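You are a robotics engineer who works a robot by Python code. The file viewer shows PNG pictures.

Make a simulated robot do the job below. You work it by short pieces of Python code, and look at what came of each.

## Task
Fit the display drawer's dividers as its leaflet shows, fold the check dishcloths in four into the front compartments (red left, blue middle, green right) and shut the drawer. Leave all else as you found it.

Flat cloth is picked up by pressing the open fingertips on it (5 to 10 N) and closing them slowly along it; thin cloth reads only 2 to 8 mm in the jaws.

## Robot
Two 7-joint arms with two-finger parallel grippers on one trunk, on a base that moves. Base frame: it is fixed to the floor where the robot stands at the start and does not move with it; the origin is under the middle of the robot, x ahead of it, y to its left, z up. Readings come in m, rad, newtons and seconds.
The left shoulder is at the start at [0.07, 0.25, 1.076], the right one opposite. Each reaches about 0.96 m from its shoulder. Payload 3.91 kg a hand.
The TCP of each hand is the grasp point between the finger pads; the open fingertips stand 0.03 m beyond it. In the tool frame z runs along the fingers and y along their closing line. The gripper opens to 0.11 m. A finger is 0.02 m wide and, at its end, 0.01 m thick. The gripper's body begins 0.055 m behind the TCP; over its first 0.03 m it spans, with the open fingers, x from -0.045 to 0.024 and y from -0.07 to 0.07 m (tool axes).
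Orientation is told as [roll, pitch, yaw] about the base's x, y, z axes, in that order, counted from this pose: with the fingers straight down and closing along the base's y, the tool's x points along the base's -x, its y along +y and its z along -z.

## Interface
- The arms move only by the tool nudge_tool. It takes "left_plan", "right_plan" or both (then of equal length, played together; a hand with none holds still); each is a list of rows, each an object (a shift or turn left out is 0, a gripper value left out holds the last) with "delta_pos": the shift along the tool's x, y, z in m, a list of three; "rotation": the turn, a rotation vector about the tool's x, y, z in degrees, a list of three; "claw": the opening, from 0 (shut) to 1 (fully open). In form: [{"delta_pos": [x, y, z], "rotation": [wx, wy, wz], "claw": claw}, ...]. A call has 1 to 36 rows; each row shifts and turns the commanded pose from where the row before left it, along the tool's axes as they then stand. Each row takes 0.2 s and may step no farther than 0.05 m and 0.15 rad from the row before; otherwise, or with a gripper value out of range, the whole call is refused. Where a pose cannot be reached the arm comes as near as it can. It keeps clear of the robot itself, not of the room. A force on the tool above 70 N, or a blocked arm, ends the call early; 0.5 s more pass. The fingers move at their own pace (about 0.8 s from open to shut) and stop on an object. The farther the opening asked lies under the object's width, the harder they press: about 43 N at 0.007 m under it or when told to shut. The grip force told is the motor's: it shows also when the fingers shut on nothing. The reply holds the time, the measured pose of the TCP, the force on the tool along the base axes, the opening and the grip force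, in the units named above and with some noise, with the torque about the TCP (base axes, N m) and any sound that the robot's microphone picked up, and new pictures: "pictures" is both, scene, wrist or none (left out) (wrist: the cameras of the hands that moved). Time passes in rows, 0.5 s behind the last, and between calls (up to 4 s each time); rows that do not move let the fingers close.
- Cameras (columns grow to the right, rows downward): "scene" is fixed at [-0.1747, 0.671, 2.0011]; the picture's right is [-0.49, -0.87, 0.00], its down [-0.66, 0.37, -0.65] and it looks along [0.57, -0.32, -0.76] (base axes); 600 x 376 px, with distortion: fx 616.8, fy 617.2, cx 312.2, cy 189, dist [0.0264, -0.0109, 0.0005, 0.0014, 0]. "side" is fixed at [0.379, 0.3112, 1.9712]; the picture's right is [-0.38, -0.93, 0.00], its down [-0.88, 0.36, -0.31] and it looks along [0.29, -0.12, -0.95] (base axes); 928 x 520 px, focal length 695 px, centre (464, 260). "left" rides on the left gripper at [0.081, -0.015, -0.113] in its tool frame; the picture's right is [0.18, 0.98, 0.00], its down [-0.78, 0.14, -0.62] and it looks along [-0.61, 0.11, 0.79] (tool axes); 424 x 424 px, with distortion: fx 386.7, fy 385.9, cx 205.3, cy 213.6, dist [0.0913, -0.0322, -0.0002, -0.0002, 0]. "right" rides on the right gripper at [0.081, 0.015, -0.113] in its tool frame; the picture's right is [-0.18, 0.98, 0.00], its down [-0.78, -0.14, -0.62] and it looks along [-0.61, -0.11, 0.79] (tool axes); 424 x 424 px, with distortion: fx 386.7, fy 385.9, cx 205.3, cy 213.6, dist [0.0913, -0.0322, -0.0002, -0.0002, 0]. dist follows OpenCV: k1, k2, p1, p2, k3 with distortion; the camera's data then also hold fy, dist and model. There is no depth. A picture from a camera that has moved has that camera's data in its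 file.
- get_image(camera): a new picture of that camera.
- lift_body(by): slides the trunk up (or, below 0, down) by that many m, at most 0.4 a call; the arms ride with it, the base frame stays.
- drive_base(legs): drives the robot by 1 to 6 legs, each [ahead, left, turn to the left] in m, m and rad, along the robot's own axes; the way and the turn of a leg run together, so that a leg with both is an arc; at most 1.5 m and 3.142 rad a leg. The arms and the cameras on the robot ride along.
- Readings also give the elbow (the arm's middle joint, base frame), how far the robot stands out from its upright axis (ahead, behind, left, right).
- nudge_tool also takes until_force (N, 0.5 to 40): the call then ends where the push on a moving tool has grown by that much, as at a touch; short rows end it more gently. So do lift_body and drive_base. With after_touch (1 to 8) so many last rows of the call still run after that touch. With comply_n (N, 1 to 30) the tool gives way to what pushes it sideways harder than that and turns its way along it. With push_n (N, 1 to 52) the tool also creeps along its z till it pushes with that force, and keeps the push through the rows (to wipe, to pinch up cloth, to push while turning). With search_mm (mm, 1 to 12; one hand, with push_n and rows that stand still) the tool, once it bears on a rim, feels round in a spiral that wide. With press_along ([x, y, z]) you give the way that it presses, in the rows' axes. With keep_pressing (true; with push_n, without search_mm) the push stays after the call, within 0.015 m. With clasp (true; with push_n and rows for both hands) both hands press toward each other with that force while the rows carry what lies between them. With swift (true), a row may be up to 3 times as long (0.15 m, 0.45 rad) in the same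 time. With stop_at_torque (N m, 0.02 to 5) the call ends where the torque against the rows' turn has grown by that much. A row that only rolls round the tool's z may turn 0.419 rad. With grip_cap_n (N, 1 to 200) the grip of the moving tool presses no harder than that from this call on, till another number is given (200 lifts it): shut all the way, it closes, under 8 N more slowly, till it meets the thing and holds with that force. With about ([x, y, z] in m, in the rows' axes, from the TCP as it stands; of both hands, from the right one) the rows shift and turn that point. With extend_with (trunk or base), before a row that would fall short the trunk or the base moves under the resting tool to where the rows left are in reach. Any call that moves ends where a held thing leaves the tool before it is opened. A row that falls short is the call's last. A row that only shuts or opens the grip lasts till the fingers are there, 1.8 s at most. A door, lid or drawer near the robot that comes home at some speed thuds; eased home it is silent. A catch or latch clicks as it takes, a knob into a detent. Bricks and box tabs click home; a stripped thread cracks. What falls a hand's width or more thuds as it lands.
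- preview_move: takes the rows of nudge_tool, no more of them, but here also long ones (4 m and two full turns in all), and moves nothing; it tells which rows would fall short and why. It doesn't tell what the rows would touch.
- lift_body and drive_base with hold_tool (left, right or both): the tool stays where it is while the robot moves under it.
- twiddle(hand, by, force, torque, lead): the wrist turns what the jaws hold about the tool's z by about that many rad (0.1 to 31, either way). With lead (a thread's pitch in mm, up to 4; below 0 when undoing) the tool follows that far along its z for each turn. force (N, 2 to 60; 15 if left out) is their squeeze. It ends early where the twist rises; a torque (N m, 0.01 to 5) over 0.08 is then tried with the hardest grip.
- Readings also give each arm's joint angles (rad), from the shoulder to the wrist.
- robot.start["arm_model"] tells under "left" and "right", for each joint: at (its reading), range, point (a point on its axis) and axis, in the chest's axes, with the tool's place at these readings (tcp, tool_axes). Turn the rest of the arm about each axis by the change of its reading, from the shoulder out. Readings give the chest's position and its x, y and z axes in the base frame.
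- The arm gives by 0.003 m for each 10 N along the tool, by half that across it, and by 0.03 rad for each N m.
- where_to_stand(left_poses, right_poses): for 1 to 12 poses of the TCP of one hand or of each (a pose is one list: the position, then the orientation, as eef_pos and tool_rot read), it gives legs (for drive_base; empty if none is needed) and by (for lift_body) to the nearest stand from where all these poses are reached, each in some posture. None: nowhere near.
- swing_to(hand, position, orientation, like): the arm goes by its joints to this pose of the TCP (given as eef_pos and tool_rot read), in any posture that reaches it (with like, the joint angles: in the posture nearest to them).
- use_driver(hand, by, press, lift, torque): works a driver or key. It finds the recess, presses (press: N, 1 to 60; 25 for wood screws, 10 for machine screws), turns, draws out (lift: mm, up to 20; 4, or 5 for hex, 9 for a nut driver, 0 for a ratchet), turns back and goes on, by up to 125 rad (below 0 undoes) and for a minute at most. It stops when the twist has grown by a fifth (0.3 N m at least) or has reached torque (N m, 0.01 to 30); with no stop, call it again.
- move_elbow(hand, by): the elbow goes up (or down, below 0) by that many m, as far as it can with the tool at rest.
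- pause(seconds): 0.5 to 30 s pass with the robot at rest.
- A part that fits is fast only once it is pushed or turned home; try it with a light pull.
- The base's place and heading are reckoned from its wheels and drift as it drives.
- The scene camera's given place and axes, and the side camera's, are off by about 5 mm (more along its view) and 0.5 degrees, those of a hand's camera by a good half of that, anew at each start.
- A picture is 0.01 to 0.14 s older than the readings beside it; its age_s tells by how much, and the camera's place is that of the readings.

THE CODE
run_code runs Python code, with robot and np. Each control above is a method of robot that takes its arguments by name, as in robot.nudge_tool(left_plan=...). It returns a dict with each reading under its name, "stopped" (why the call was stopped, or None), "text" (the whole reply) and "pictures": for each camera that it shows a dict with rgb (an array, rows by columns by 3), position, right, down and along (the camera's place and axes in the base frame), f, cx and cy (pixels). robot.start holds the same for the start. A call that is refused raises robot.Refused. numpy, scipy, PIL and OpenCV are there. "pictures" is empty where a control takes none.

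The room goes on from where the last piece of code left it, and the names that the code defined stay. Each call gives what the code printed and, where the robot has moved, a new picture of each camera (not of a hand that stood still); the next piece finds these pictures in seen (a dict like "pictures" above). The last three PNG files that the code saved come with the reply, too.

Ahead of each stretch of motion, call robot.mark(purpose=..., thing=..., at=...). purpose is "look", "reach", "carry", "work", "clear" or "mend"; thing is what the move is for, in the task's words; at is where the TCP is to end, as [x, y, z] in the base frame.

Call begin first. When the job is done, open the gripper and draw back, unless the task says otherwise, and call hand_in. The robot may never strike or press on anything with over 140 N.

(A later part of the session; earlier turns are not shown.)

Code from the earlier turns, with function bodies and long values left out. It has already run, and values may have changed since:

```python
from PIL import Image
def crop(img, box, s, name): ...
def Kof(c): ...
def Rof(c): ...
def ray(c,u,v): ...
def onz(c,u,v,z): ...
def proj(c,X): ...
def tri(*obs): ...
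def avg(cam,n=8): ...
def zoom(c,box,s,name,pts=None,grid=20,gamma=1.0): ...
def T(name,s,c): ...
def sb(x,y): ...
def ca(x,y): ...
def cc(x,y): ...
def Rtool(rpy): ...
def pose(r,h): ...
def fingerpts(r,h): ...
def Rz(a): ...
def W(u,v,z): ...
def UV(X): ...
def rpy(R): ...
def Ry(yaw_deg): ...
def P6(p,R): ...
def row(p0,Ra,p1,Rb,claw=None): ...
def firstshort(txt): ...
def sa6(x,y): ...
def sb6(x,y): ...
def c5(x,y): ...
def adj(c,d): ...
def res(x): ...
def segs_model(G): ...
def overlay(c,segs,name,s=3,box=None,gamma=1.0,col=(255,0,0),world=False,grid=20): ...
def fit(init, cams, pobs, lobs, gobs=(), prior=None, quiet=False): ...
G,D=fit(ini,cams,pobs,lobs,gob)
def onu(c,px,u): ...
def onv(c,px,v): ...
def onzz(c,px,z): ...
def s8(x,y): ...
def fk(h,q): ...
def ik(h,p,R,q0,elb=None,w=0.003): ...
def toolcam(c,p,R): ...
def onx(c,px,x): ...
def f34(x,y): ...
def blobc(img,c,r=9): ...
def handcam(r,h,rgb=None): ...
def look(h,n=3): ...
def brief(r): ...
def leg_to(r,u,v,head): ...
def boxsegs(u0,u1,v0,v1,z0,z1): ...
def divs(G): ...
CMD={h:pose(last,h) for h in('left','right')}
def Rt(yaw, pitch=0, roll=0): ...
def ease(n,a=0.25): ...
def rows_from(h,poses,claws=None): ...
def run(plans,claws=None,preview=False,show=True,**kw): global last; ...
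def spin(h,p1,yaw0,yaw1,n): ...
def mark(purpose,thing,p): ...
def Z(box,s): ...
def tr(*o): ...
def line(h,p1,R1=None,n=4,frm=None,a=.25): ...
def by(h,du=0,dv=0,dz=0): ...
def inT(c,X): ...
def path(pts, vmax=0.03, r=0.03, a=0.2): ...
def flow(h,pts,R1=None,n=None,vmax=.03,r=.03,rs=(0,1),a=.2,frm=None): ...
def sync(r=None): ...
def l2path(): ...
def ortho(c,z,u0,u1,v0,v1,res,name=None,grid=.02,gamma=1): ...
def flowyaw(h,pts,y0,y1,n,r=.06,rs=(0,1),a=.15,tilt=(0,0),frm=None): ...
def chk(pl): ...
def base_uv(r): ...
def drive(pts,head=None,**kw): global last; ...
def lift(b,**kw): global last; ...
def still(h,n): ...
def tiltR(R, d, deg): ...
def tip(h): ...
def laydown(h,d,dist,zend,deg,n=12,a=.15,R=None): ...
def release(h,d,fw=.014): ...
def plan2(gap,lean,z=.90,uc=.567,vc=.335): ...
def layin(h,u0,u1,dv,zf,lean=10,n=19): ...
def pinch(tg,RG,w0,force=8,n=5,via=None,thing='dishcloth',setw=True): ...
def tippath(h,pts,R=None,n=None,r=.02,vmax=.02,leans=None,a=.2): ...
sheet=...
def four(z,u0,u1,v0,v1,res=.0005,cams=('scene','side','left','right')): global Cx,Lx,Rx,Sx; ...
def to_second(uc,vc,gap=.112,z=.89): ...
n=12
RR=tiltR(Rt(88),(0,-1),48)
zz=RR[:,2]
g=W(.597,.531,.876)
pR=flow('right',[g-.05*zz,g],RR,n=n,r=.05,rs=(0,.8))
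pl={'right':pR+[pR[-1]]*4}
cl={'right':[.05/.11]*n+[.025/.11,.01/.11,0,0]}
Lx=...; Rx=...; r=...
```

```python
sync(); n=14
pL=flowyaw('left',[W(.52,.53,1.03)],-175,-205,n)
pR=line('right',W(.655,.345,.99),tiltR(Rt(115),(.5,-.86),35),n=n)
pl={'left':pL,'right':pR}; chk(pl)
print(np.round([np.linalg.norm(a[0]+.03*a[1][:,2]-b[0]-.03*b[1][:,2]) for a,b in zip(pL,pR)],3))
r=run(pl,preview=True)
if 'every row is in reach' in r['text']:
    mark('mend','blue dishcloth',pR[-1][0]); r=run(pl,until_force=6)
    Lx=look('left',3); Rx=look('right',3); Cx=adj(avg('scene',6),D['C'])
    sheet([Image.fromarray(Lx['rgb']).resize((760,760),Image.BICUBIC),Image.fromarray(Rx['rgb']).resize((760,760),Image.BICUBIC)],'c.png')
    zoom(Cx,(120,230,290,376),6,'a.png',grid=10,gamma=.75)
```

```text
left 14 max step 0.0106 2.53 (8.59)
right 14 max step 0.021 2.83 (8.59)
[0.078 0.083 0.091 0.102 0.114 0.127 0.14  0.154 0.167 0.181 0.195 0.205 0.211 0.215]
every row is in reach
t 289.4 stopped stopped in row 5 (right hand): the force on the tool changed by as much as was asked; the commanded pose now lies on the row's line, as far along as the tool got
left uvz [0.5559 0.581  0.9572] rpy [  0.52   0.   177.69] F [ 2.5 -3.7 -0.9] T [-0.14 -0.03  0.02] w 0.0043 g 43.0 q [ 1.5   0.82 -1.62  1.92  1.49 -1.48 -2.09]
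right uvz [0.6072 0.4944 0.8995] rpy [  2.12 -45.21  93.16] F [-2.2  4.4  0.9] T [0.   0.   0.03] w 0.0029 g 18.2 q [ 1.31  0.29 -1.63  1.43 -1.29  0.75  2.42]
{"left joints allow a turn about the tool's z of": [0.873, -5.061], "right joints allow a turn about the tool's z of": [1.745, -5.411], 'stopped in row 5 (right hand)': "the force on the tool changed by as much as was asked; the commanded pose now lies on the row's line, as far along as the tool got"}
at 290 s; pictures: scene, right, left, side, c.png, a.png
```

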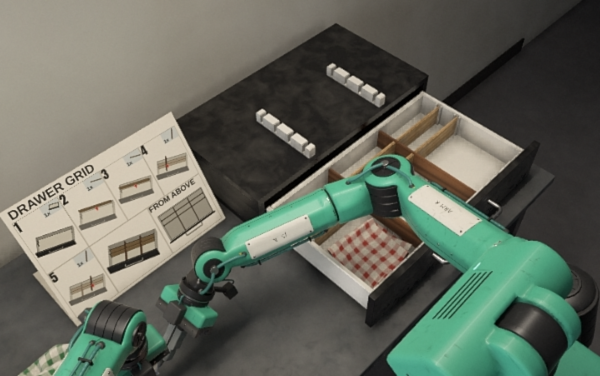

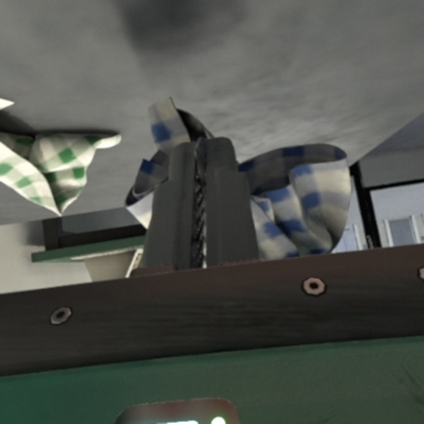

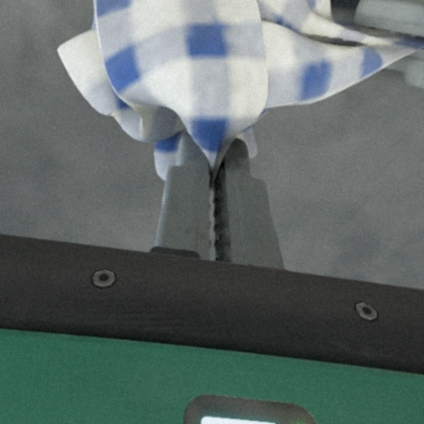

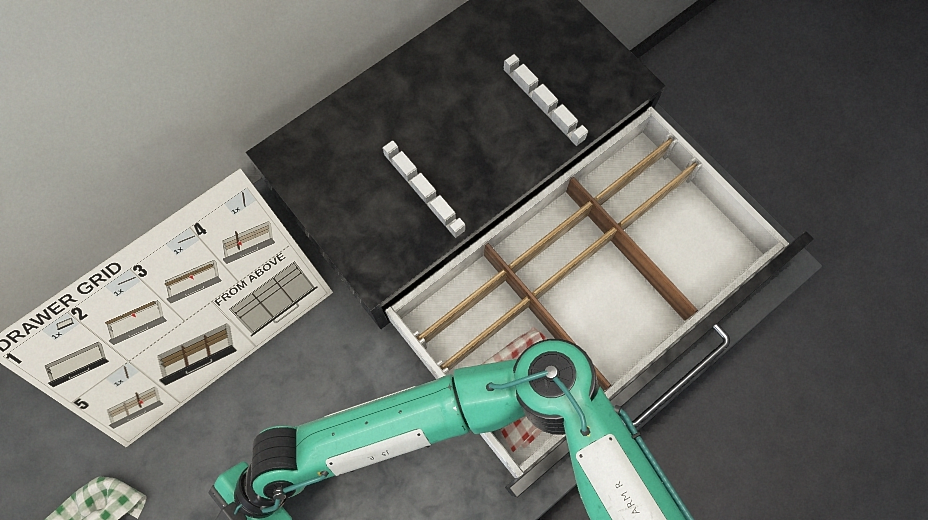

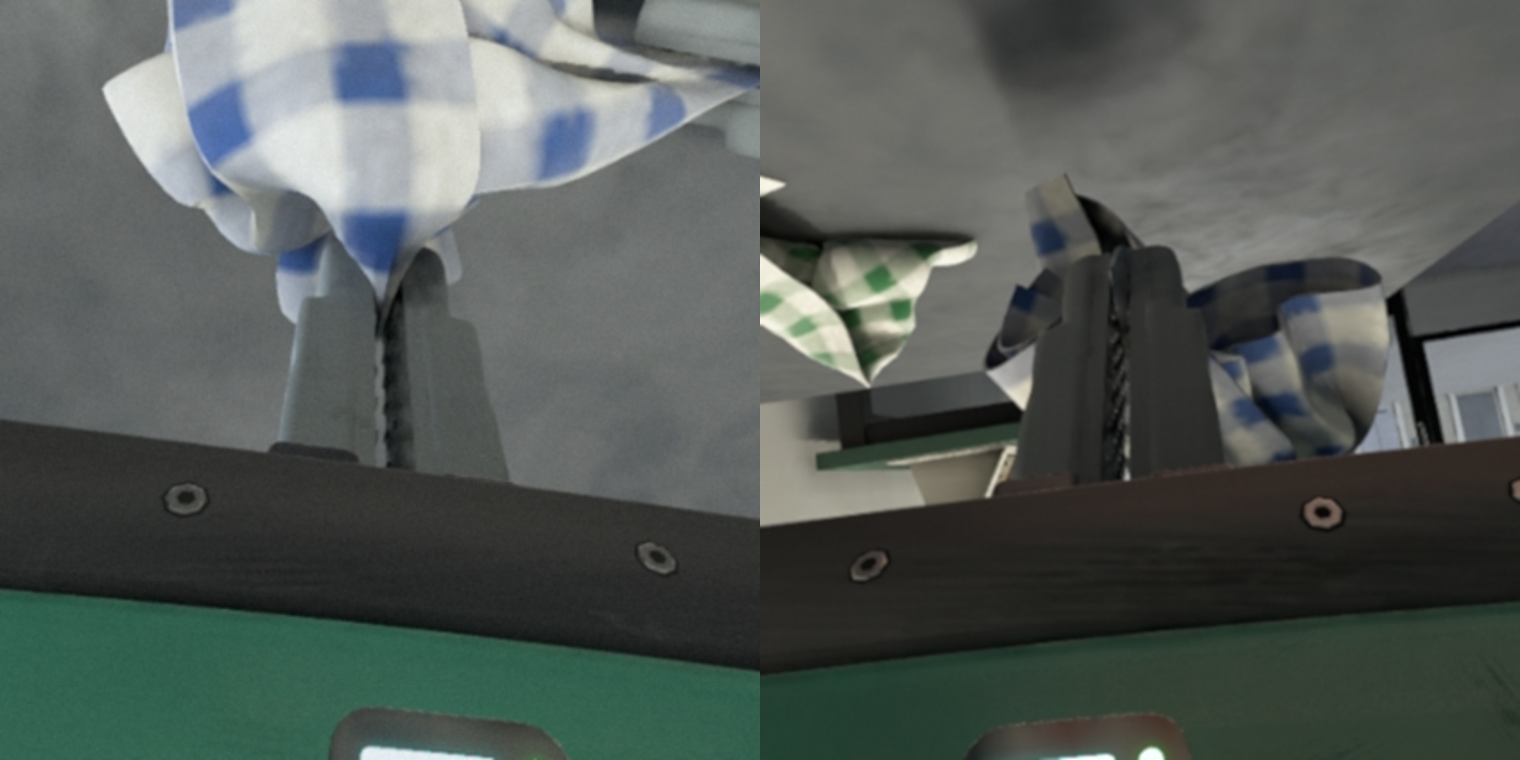

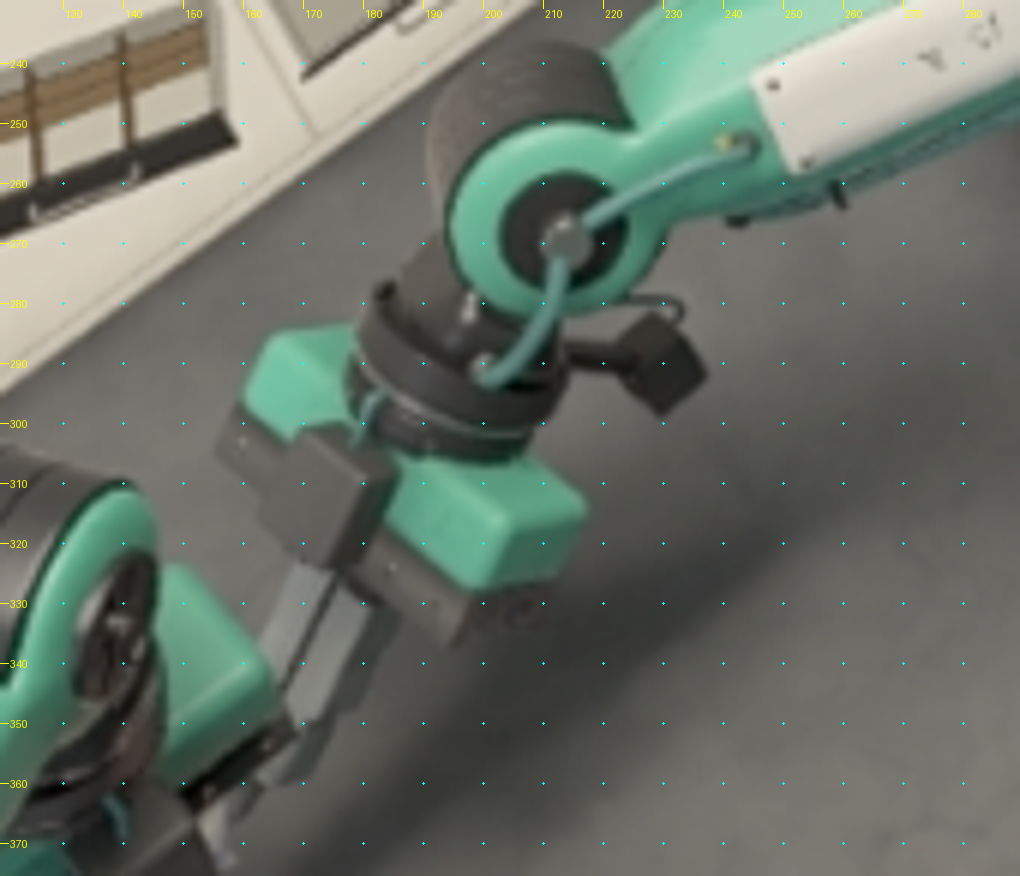

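```python
sync()
d=tip('left')-tip('right'); print(np.linalg.norm(d)); d/=np.linalg.norm(d)
pL=still('left',3)+line('left',CMD['left'][0]+d*.035,n=7)
mark('mend','blue dishcloth',pL[-1][0]); r=run({'left':pL},{'left':[0]*10},grip_cap_n=4,until_force=10)
Lx=look('left',3); Rx=look('right',3)
sheet([Image.fromarray(Lx['rgb']).resize((760,760),Image.BICUBIC),Image.fromarray(Rx['rgb']).resize((760,760),Image.BICUBIC)],'c.png')
```

```text
0.09501442056032172
t 292.3 stopped None
left uvz [0.5376 0.6058 0.9755] rpy [ -0.11  -0.11 177.29] F [ 2.1 -3.7 -2. ] T [-0.13 -0.06 -0.05] w 0.0037 g 7.3 q [ 1.52  0.9  -1.61  1.99  1.51 -1.52 -2.1 ]
right uvz [0.6076 0.4942 0.8991] rpy [  1.78 -44.92  93.45] F [-2.6  4.3  1.2] T [ 0.07 -0.01  0.01] w 0.0029 g 17.4 q [ 1.31  0.28 -1.63  1.43 -1.29  0.75  2.42]
{"left joints allow a turn about the tool's z of": [0.873, -5.061]}
at 293 s; pictures: scene, left, side, c.png
```

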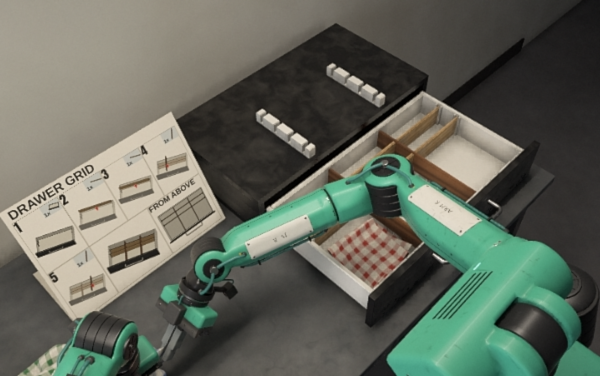

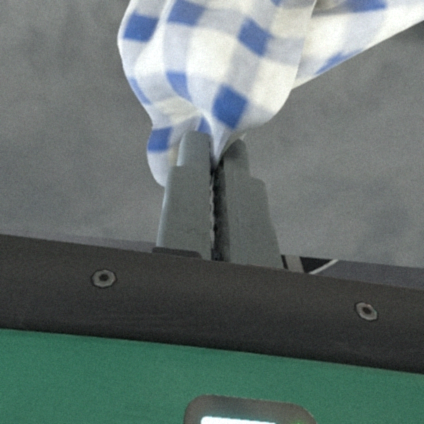

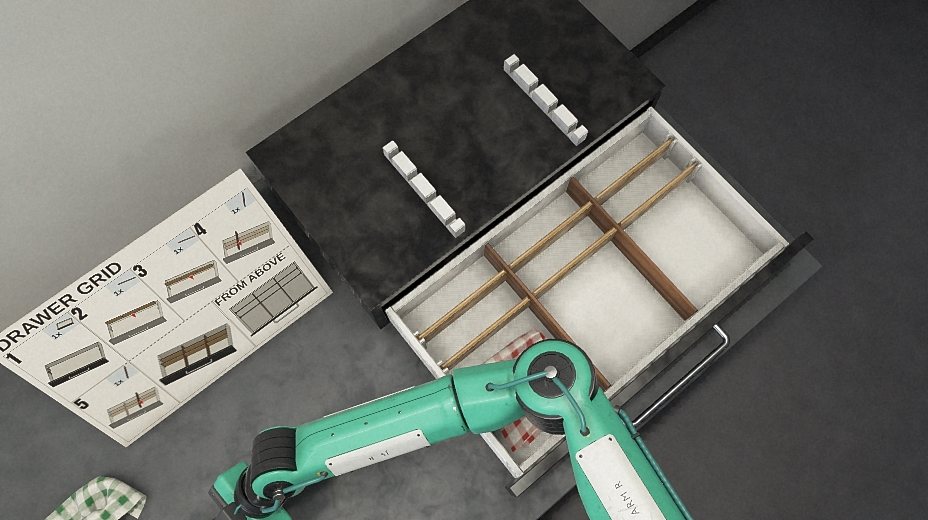

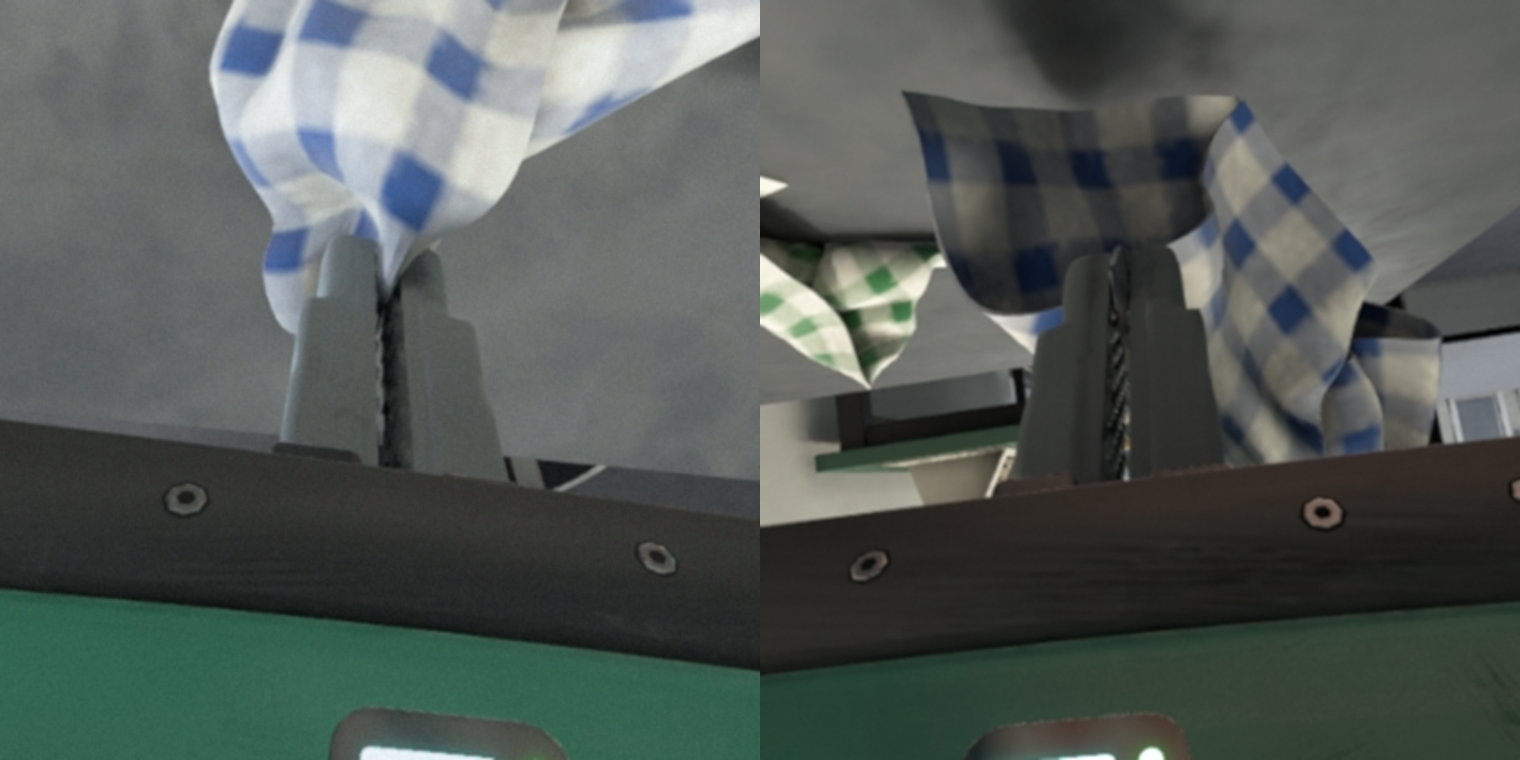

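```python
sync()
d=tip('left')-tip('right'); print(np.linalg.norm(d)); d/=np.linalg.norm(d)
pL=still('left',3)+line('left',CMD['left'][0]+d*.04,n=8)
mark('mend','blue dishcloth',pL[-1][0]); r=run({'left':pL},{'left':[0]*11},grip_cap_n=200,until_force=7)
print(np.linalg.norm(tip('left')-tip('right')))
Lx=look('left',3); Rx=look('right',3)
sheet([Image.fromarray(Lx['rgb']).resize((760,760),Image.BICUBIC),Image.fromarray(Rx['rgb']).resize((760,760),Image.BICUBIC)],'c.png')
```

```text
0.13184343580761898
t 295.4 stopped stopped in row 7 (left hand): the force on the tool changed by as much as was asked; the commanded pose now lies on the row's line, as far along as the tool got
left uvz [0.5334 0.6113 0.9795] rpy [ -0.11   0.   177.29] F [-0.  -0.1  0.4] T [ 0.02 -0.02 -0.01] w 0.0027 g 43.4 q [ 1.53  0.92 -1.6   2.    1.52 -1.52 -2.11]
right uvz [0.606  0.4962 0.9005] rpy [  1.89 -45.21  93.57] F [-0.4  0.7 -0.7] T [-0.01 -0.04 -0.04] w 0.0029 g 17.7 q [ 1.31  0.28 -1.63  1.44 -1.29  0.75  2.42]
{"left joints allow a turn about the tool's z of": [0.873, -5.061], 'stopped in row 7 (left hand)': "the force on the tool changed by as much as was asked; the commanded pose now lies on the row's line, as far along as the tool got"}
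0.13982016010236123
at 297 s; pictures: scene, left, side, c.png
```

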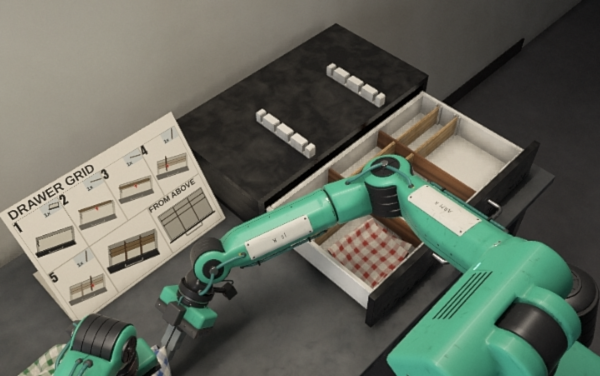

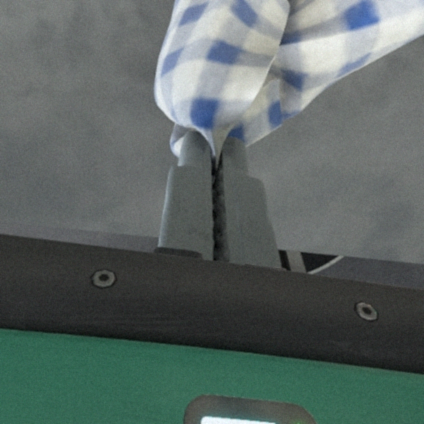

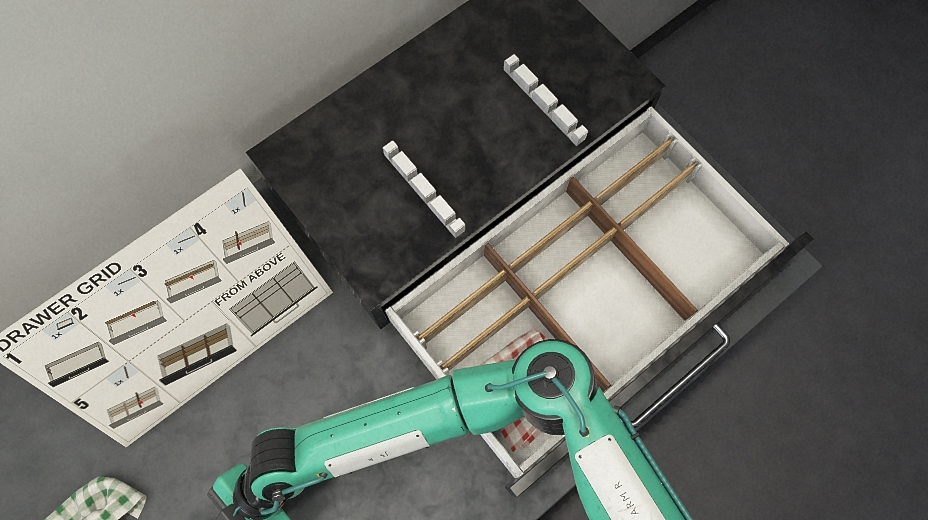

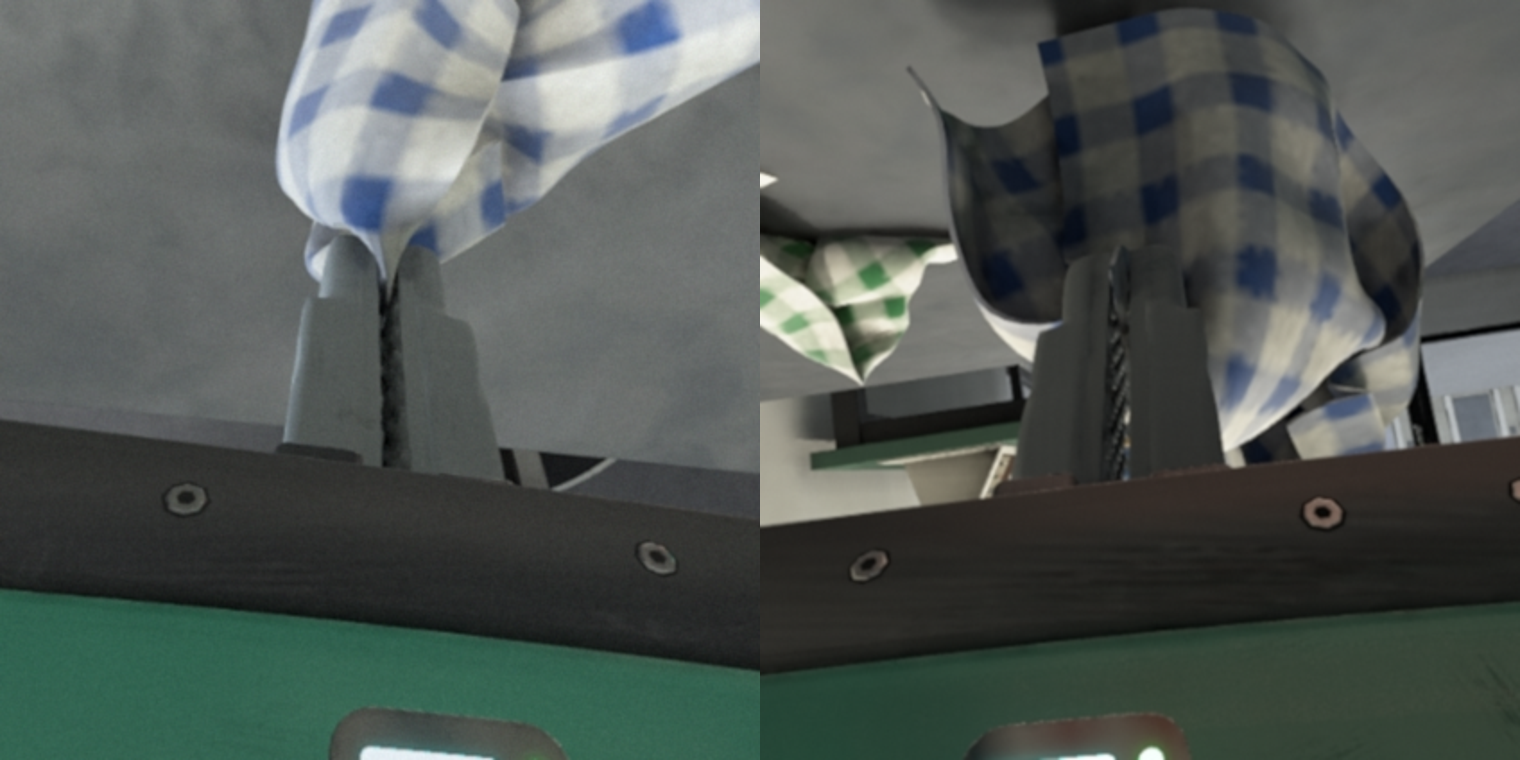

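```python
sync(); n=14
pL=line('left',W(.52,.52,1.09),Rt(-205),n=n)
pR=line('right',W(.655,.32,1.05),tiltR(Rt(115),(.5,-.86),35),n=n)
pl={'left':pL,'right':pR}; chk(pl)
print(np.round([np.linalg.norm(a[0]+.03*a[1][:,2]-b[0]-.03*b[1][:,2]) for a,b in zip(pL,pR)],3))
r=run(pl,preview=True)
if 'every row is in reach' in r['text']:
    mark('mend','blue dishcloth',pR[-1][0]); r=run(pl,until_force=6)
    print(np.linalg.norm(tip('left')-tip('right')))
    Lx=look('left',3); Rx=look('right',3); Cx=adj(avg('scene',6),D['C'])
    sheet([Image.fromarray(Lx['rgb']).resize((760,760),Image.BICUBIC),Image.fromarray(Rx['rgb']).resize((760,760),Image.BICUBIC)],'c.png')
    zoom(Cx,(120,210,290,376),6,'a.png',grid=10,gamma=.75)
```

```text
left 14 max step 0.0133 2.07 (8.59)
right 14 max step 0.0219 2.21 (8.59)
[0.138 0.141 0.146 0.154 0.162 0.17  0.178 0.187 0.196 0.205 0.214 0.22  0.224 0.227]
every row is in reach
t 307.3 stopped None
left uvz [0.5213 0.5189 1.0912] rpy [  0.     0.17 154.99] F [ 0.7 -1.7  0.3] T [-0.09 -0.11  0.04] w 0.0027 g 42.7 q [ 1.68  0.7  -1.48  1.99  1.7  -1.68 -2.29]
right uvz [0.6546 0.3195 1.0511] rpy [  3.09 -34.84 114.08] F [-1.2  2.3 -0.2] T [-0.11 -0.02  0.  ] w 0.0029 g 17.7 q [ 1.54  0.48 -1.5   1.35 -1.04  1.4   1.97]
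{"left joints allow a turn about the tool's z of": [0.698, -5.411], "right joints allow a turn about the tool's z of": [1.571, -5.061]}
0.22678403973651506
at 308 s; pictures: scene, right, left, side, c.png, a.png
```

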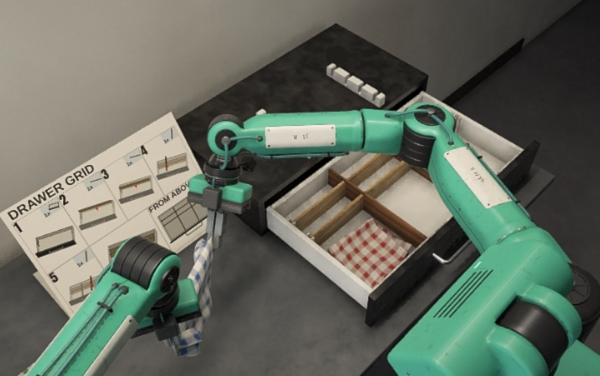

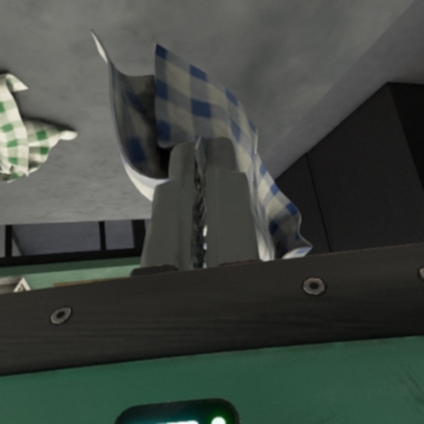

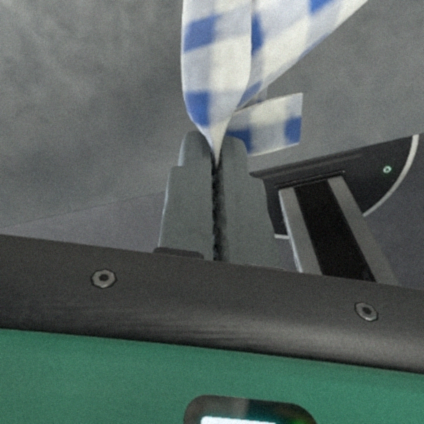

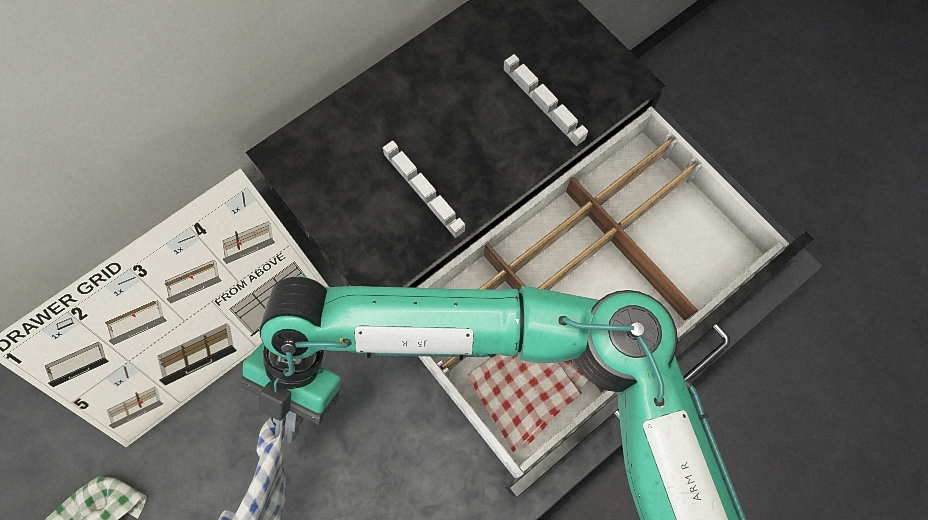

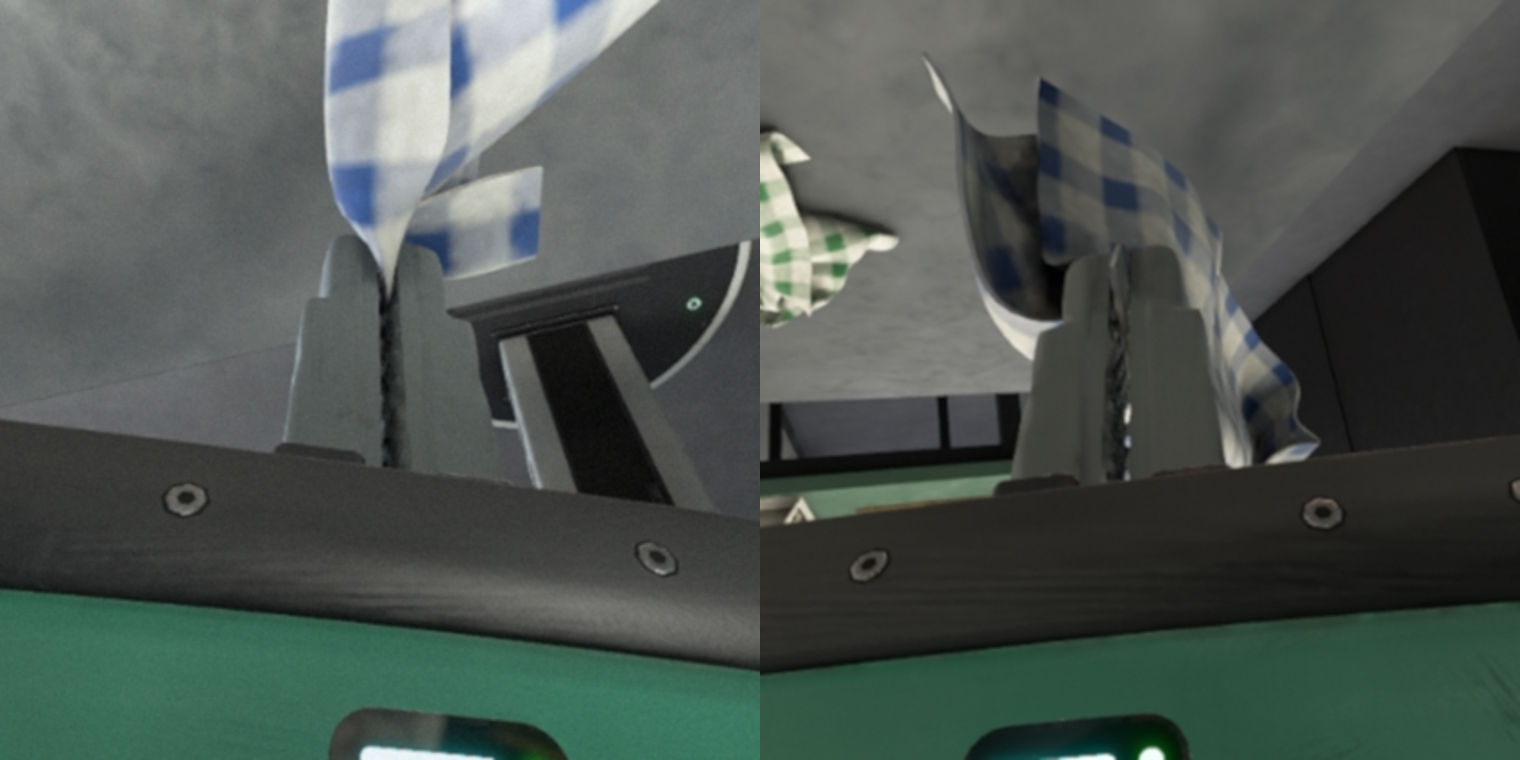

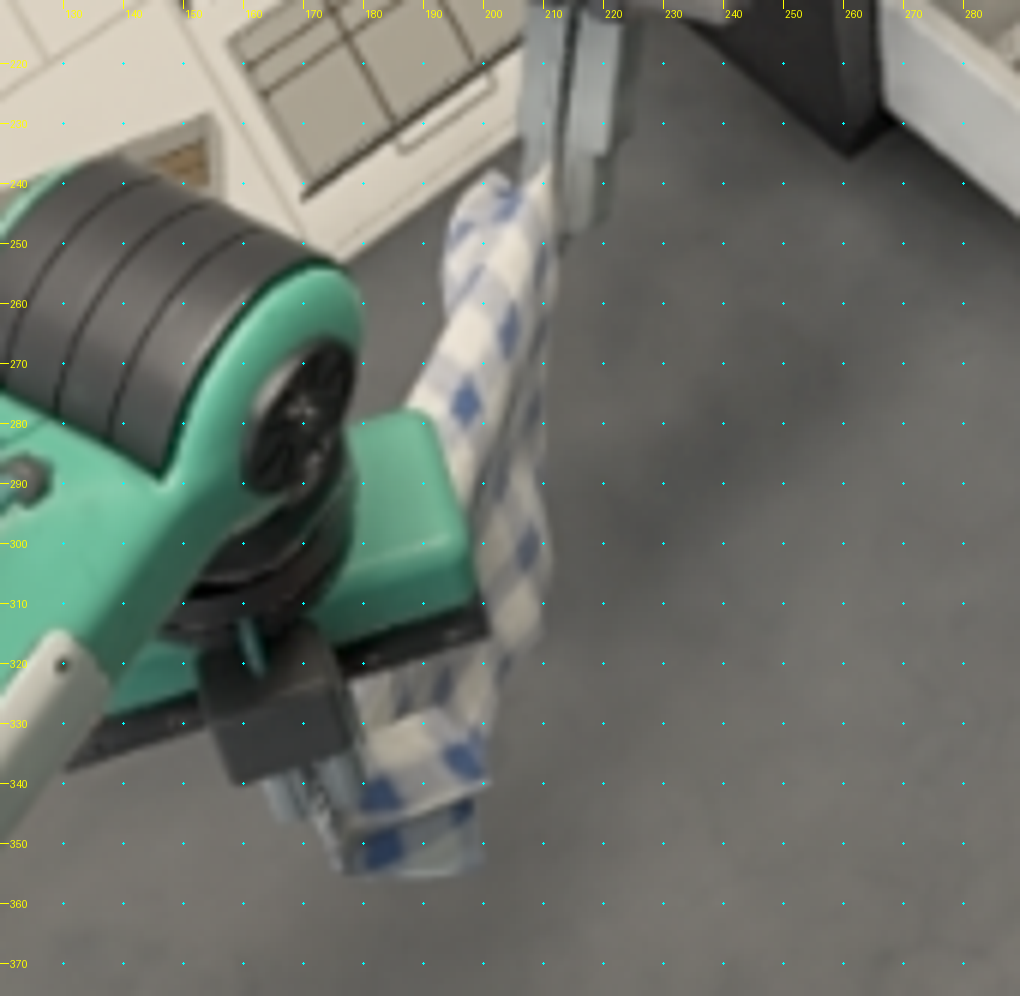

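```python
sync(); n=10
RR=tiltR(Rt(88),(-.1,-1),48)
pR=still('right',2)+flow('right',[W(.63,.30,1.07),W(.50,.37,1.07)],RR,n=n,r=.06)
pl={'right':pR}; chk(pl); cl={'right':[.03/.11]+[None]*3+[.06/.11]+[None]*(n-3)}
r=run(pl,cl,preview=True)
if 'every row is in reach' in r['text']:
    mark('mend','blue dishcloth',pR[-1][0]); r=run(pl,cl)
    Lx=look('left',4); Rx=look('right',6); Cx=adj(avg('scene',6),D['C'])
    Image.fromarray(Rx['rgb']).resize((1060,1060),Image.BICUBIC).save('b.png')
    Image.fromarray(Lx['rgb']).resize((848,848),Image.BICUBIC).save('c.png')
    zoom(Cx,(130,280,250,376),8,'a.png',grid=10,gamma=.75)
```

```text
right 12 max step 0.022 4.03 (8.59)
every row is in reach
t 311.8 stopped None
left uvz [0.5205 0.5192 1.0912] rpy [ -0.06   0.   154.99] F [-0.1  0.2  0.2] T [-0.04 -0.02  0.04] w 0.0027 g 43.0 q [ 1.68  0.7  -1.48  1.99  1.7  -1.68 -2.29]
right uvz [0.5007 0.37   1.0698] rpy [ -3.67 -47.61  89.84] F [-0.4  0.5 -1.1] T [ 0.06 -0.04 -0.05] w 0.0598 g 0.1 q [ 1.57  0.73 -1.58  2.12 -1.49  0.73  2.96]
{"right joints allow a turn about the tool's z of": [0.0, -5.934]}
at 313 s; pictures: scene, right, side, b.png, c.png, a.png
```

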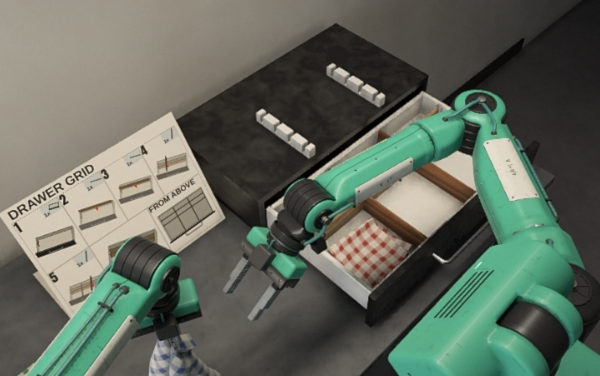

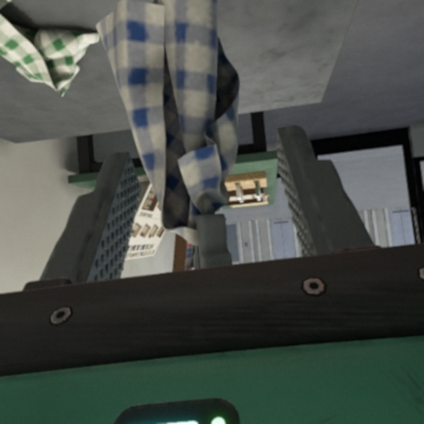

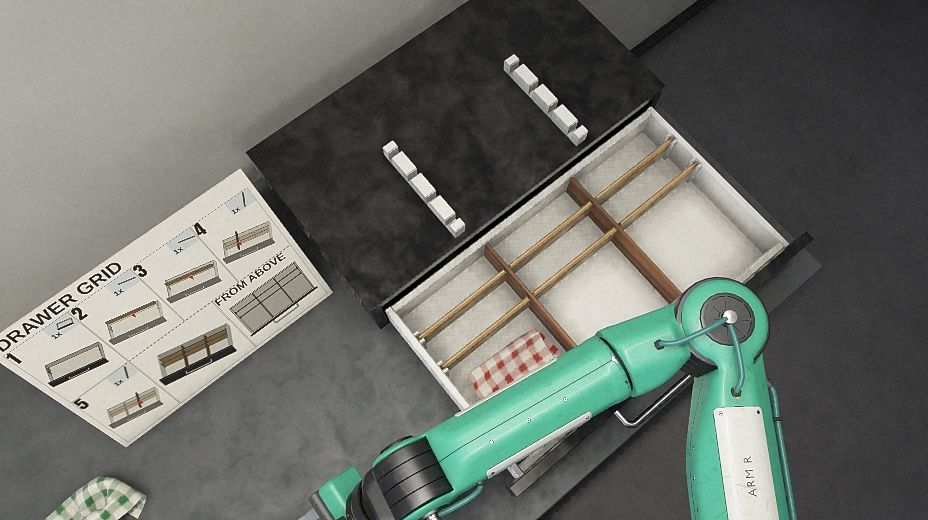

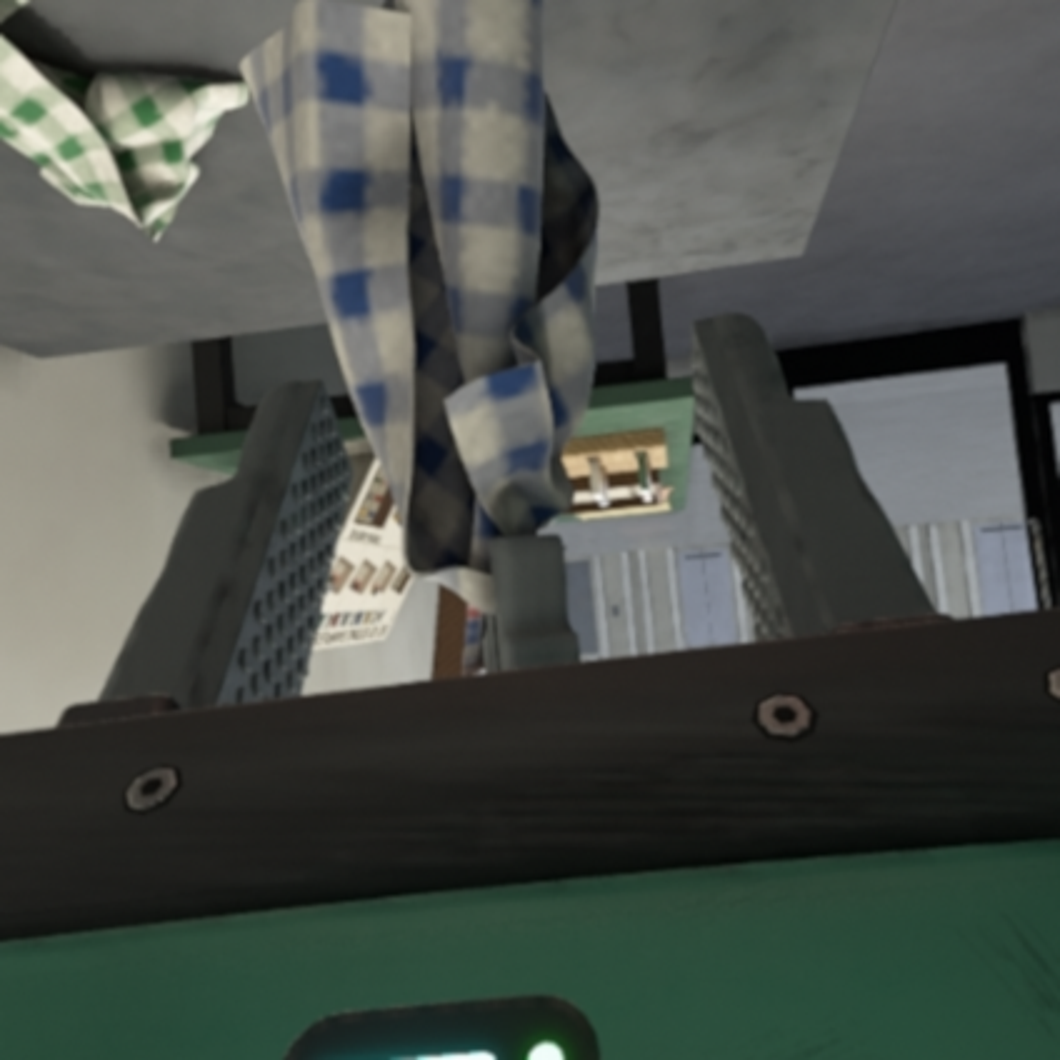

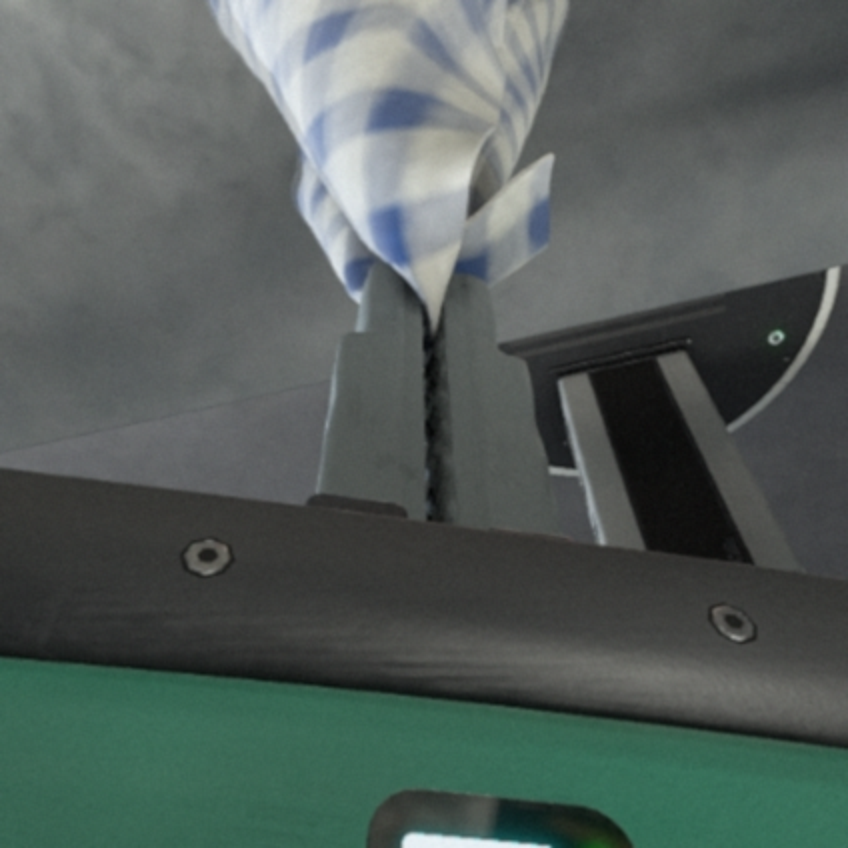

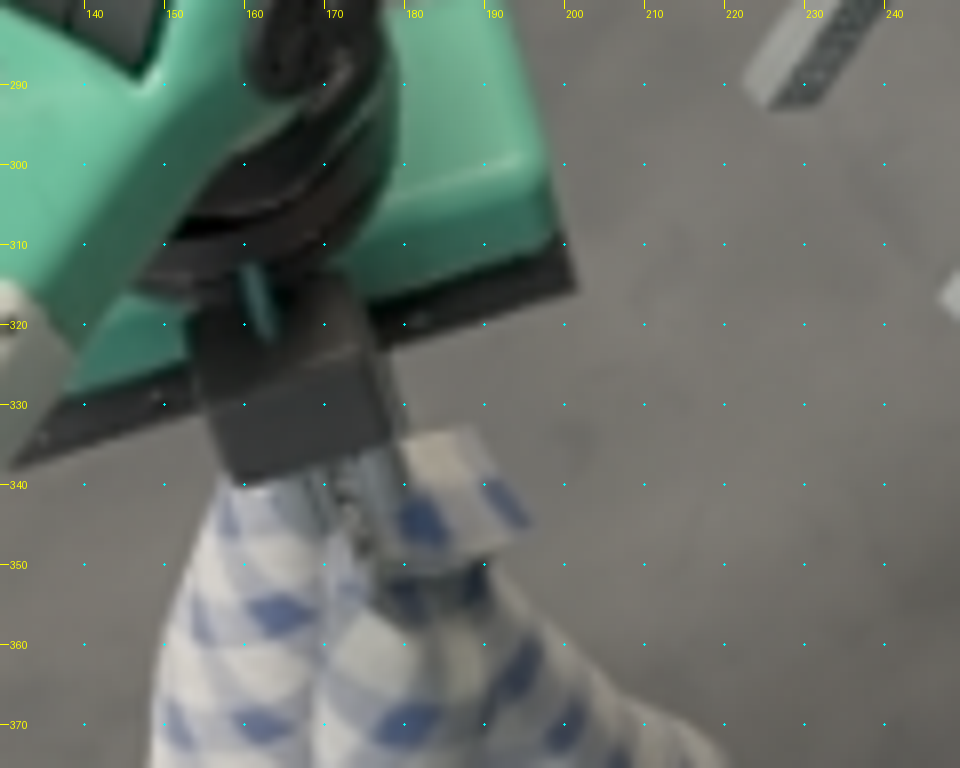

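```python
Lx=look('left',8); Rx=look('right',8)
zoom(Lx,(90,0,300,170),5,'a.png',grid=10)
zoom(Rx,(85,0,255,260),4.5,'b.png',grid=10,gamma=.8)
print('bend',tr((Rx,(165,227)),(Lx,(246,63))))
for b in [(200,54),(214,22),(165,17),(255,15),(262,35)]:
    for a in [(149,161),(139,117),(138,76),(137,31)]:
        print(a,b,tr((Rx,a),(Lx,b)))
# depth from the 30 mm check pitch
pp=[(137,31),(138,76),(139.5,117),(149,161)]
rs=[ray(Rx,*p) for p in pp]; rs=[np.array(x[-1] if isinstance(x,tuple) else x) for x in rs]
for i in range(3): 
    a=np.arccos(rs[i]@rs[i+1]/np.linalg.norm(rs[i])/np.linalg.norm(rs[i+1])); print('dist if square on',.03/a)
for v in (.46,.48,.50): print(v,[np.round(onv(Rx,p,v),3) for p in pp+[(164,4),(122,0)]])
```

```text
bend (array([0.5532, 0.4998, 1.0697]), [0.0026, 0.0026])
(149, 161) (200, 54) (array([0.5562, 0.5146, 1.0208]), [0.0072, 0.0072])
(139, 117) (200, 54) (array([0.5542, 0.5142, 0.9894]), [0.0142, 0.0142])
(138, 76) (200, 54) (array([0.5493, 0.5149, 0.9596]), [0.0177, 0.0177])
(137, 31) (200, 54) (array([0.5439, 0.5156, 0.9274]), [0.0214, 0.0214])
(149, 161) (214, 22) (array([0.5605, 0.5079, 1.0201]), [0.0008, 0.0008])
(139, 117) (214, 22) (array([0.5593, 0.5068, 0.9884]), [0.0066, 0.0066])
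(138, 76) (214, 22) (array([0.5553, 0.5069, 0.9587]), [0.009, 0.009])
(137, 31) (214, 22) (array([0.5507, 0.5069, 0.9264]), [0.0115, 0.0115])
(149, 161) (165, 17) (array([0.5667, 0.5281, 1.0153]), [0.0008, 0.0008])
(139, 117) (165, 17) (array([0.5665, 0.5306, 0.9801]), [0.0071, 0.0071])
(138, 76) (165, 17) (array([0.5631, 0.5342, 0.9461]), [0.0098, 0.0098])
(137, 31) (165, 17) (array([0.5593, 0.5382, 0.9084]), [0.0128, 0.0128])
(149, 161) (255, 15) (array([0.5575, 0.4915, 1.0235]), [0.0011, 0.0011])
(139, 117) (255, 15) (array([0.5559, 0.488 , 0.9942]), [0.004, 0.004])
(138, 76) (255, 15) (array([0.5517, 0.4857, 0.9673]), [0.0059, 0.0059])
(137, 31) (255, 15) (array([0.5471, 0.4832, 0.9386]), [0.0078, 0.0078])
(149, 161) (262, 35) (array([0.5531, 0.4889, 1.0251]), [0.0024, 0.0024])
(139, 117) (262, 35) (array([0.5509, 0.4849, 0.9969]), [0.008, 0.008])
(138, 76) (262, 35) (array([0.5461, 0.4822, 0.971 ]), [0.0103, 0.0103])
(137, 31) (262, 35) (array([0.541 , 0.4792, 0.9436]), [0.0127, 0.0127])
dist if square on 0.3167365153358713
dist if square on 0.32013813865406165
dist if square on 0.27543619027308275
0.46 [array([0.548, 0.46 , 0.949]), array([0.55 , 0.46 , 0.977]), array([0.551, 0.46 , 1.003]), array([0.547, 0.46 , 1.031]), array([0.529, 0.46 , 0.936]), array([0.556, 0.46 , 0.928])]
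0.48 [array([0.554, 0.48 , 0.937]), array([0.556, 0.48 , 0.968]), array([0.557, 0.48 , 0.996]), array([0.553, 0.48 , 1.026]), array([0.534, 0.48 , 0.922]), array([0.563, 0.48 , 0.915])]
0.5 [array([0.56 , 0.5  , 0.925]), array([0.562, 0.5  , 0.958]), array([0.564, 0.5  , 0.989]), array([0.559, 0.5  , 1.022]), array([0.539, 0.5  , 0.909]), array([0.57 , 0.5  , 0.901])]
at 313 s; pictures: a.png, b.png
```

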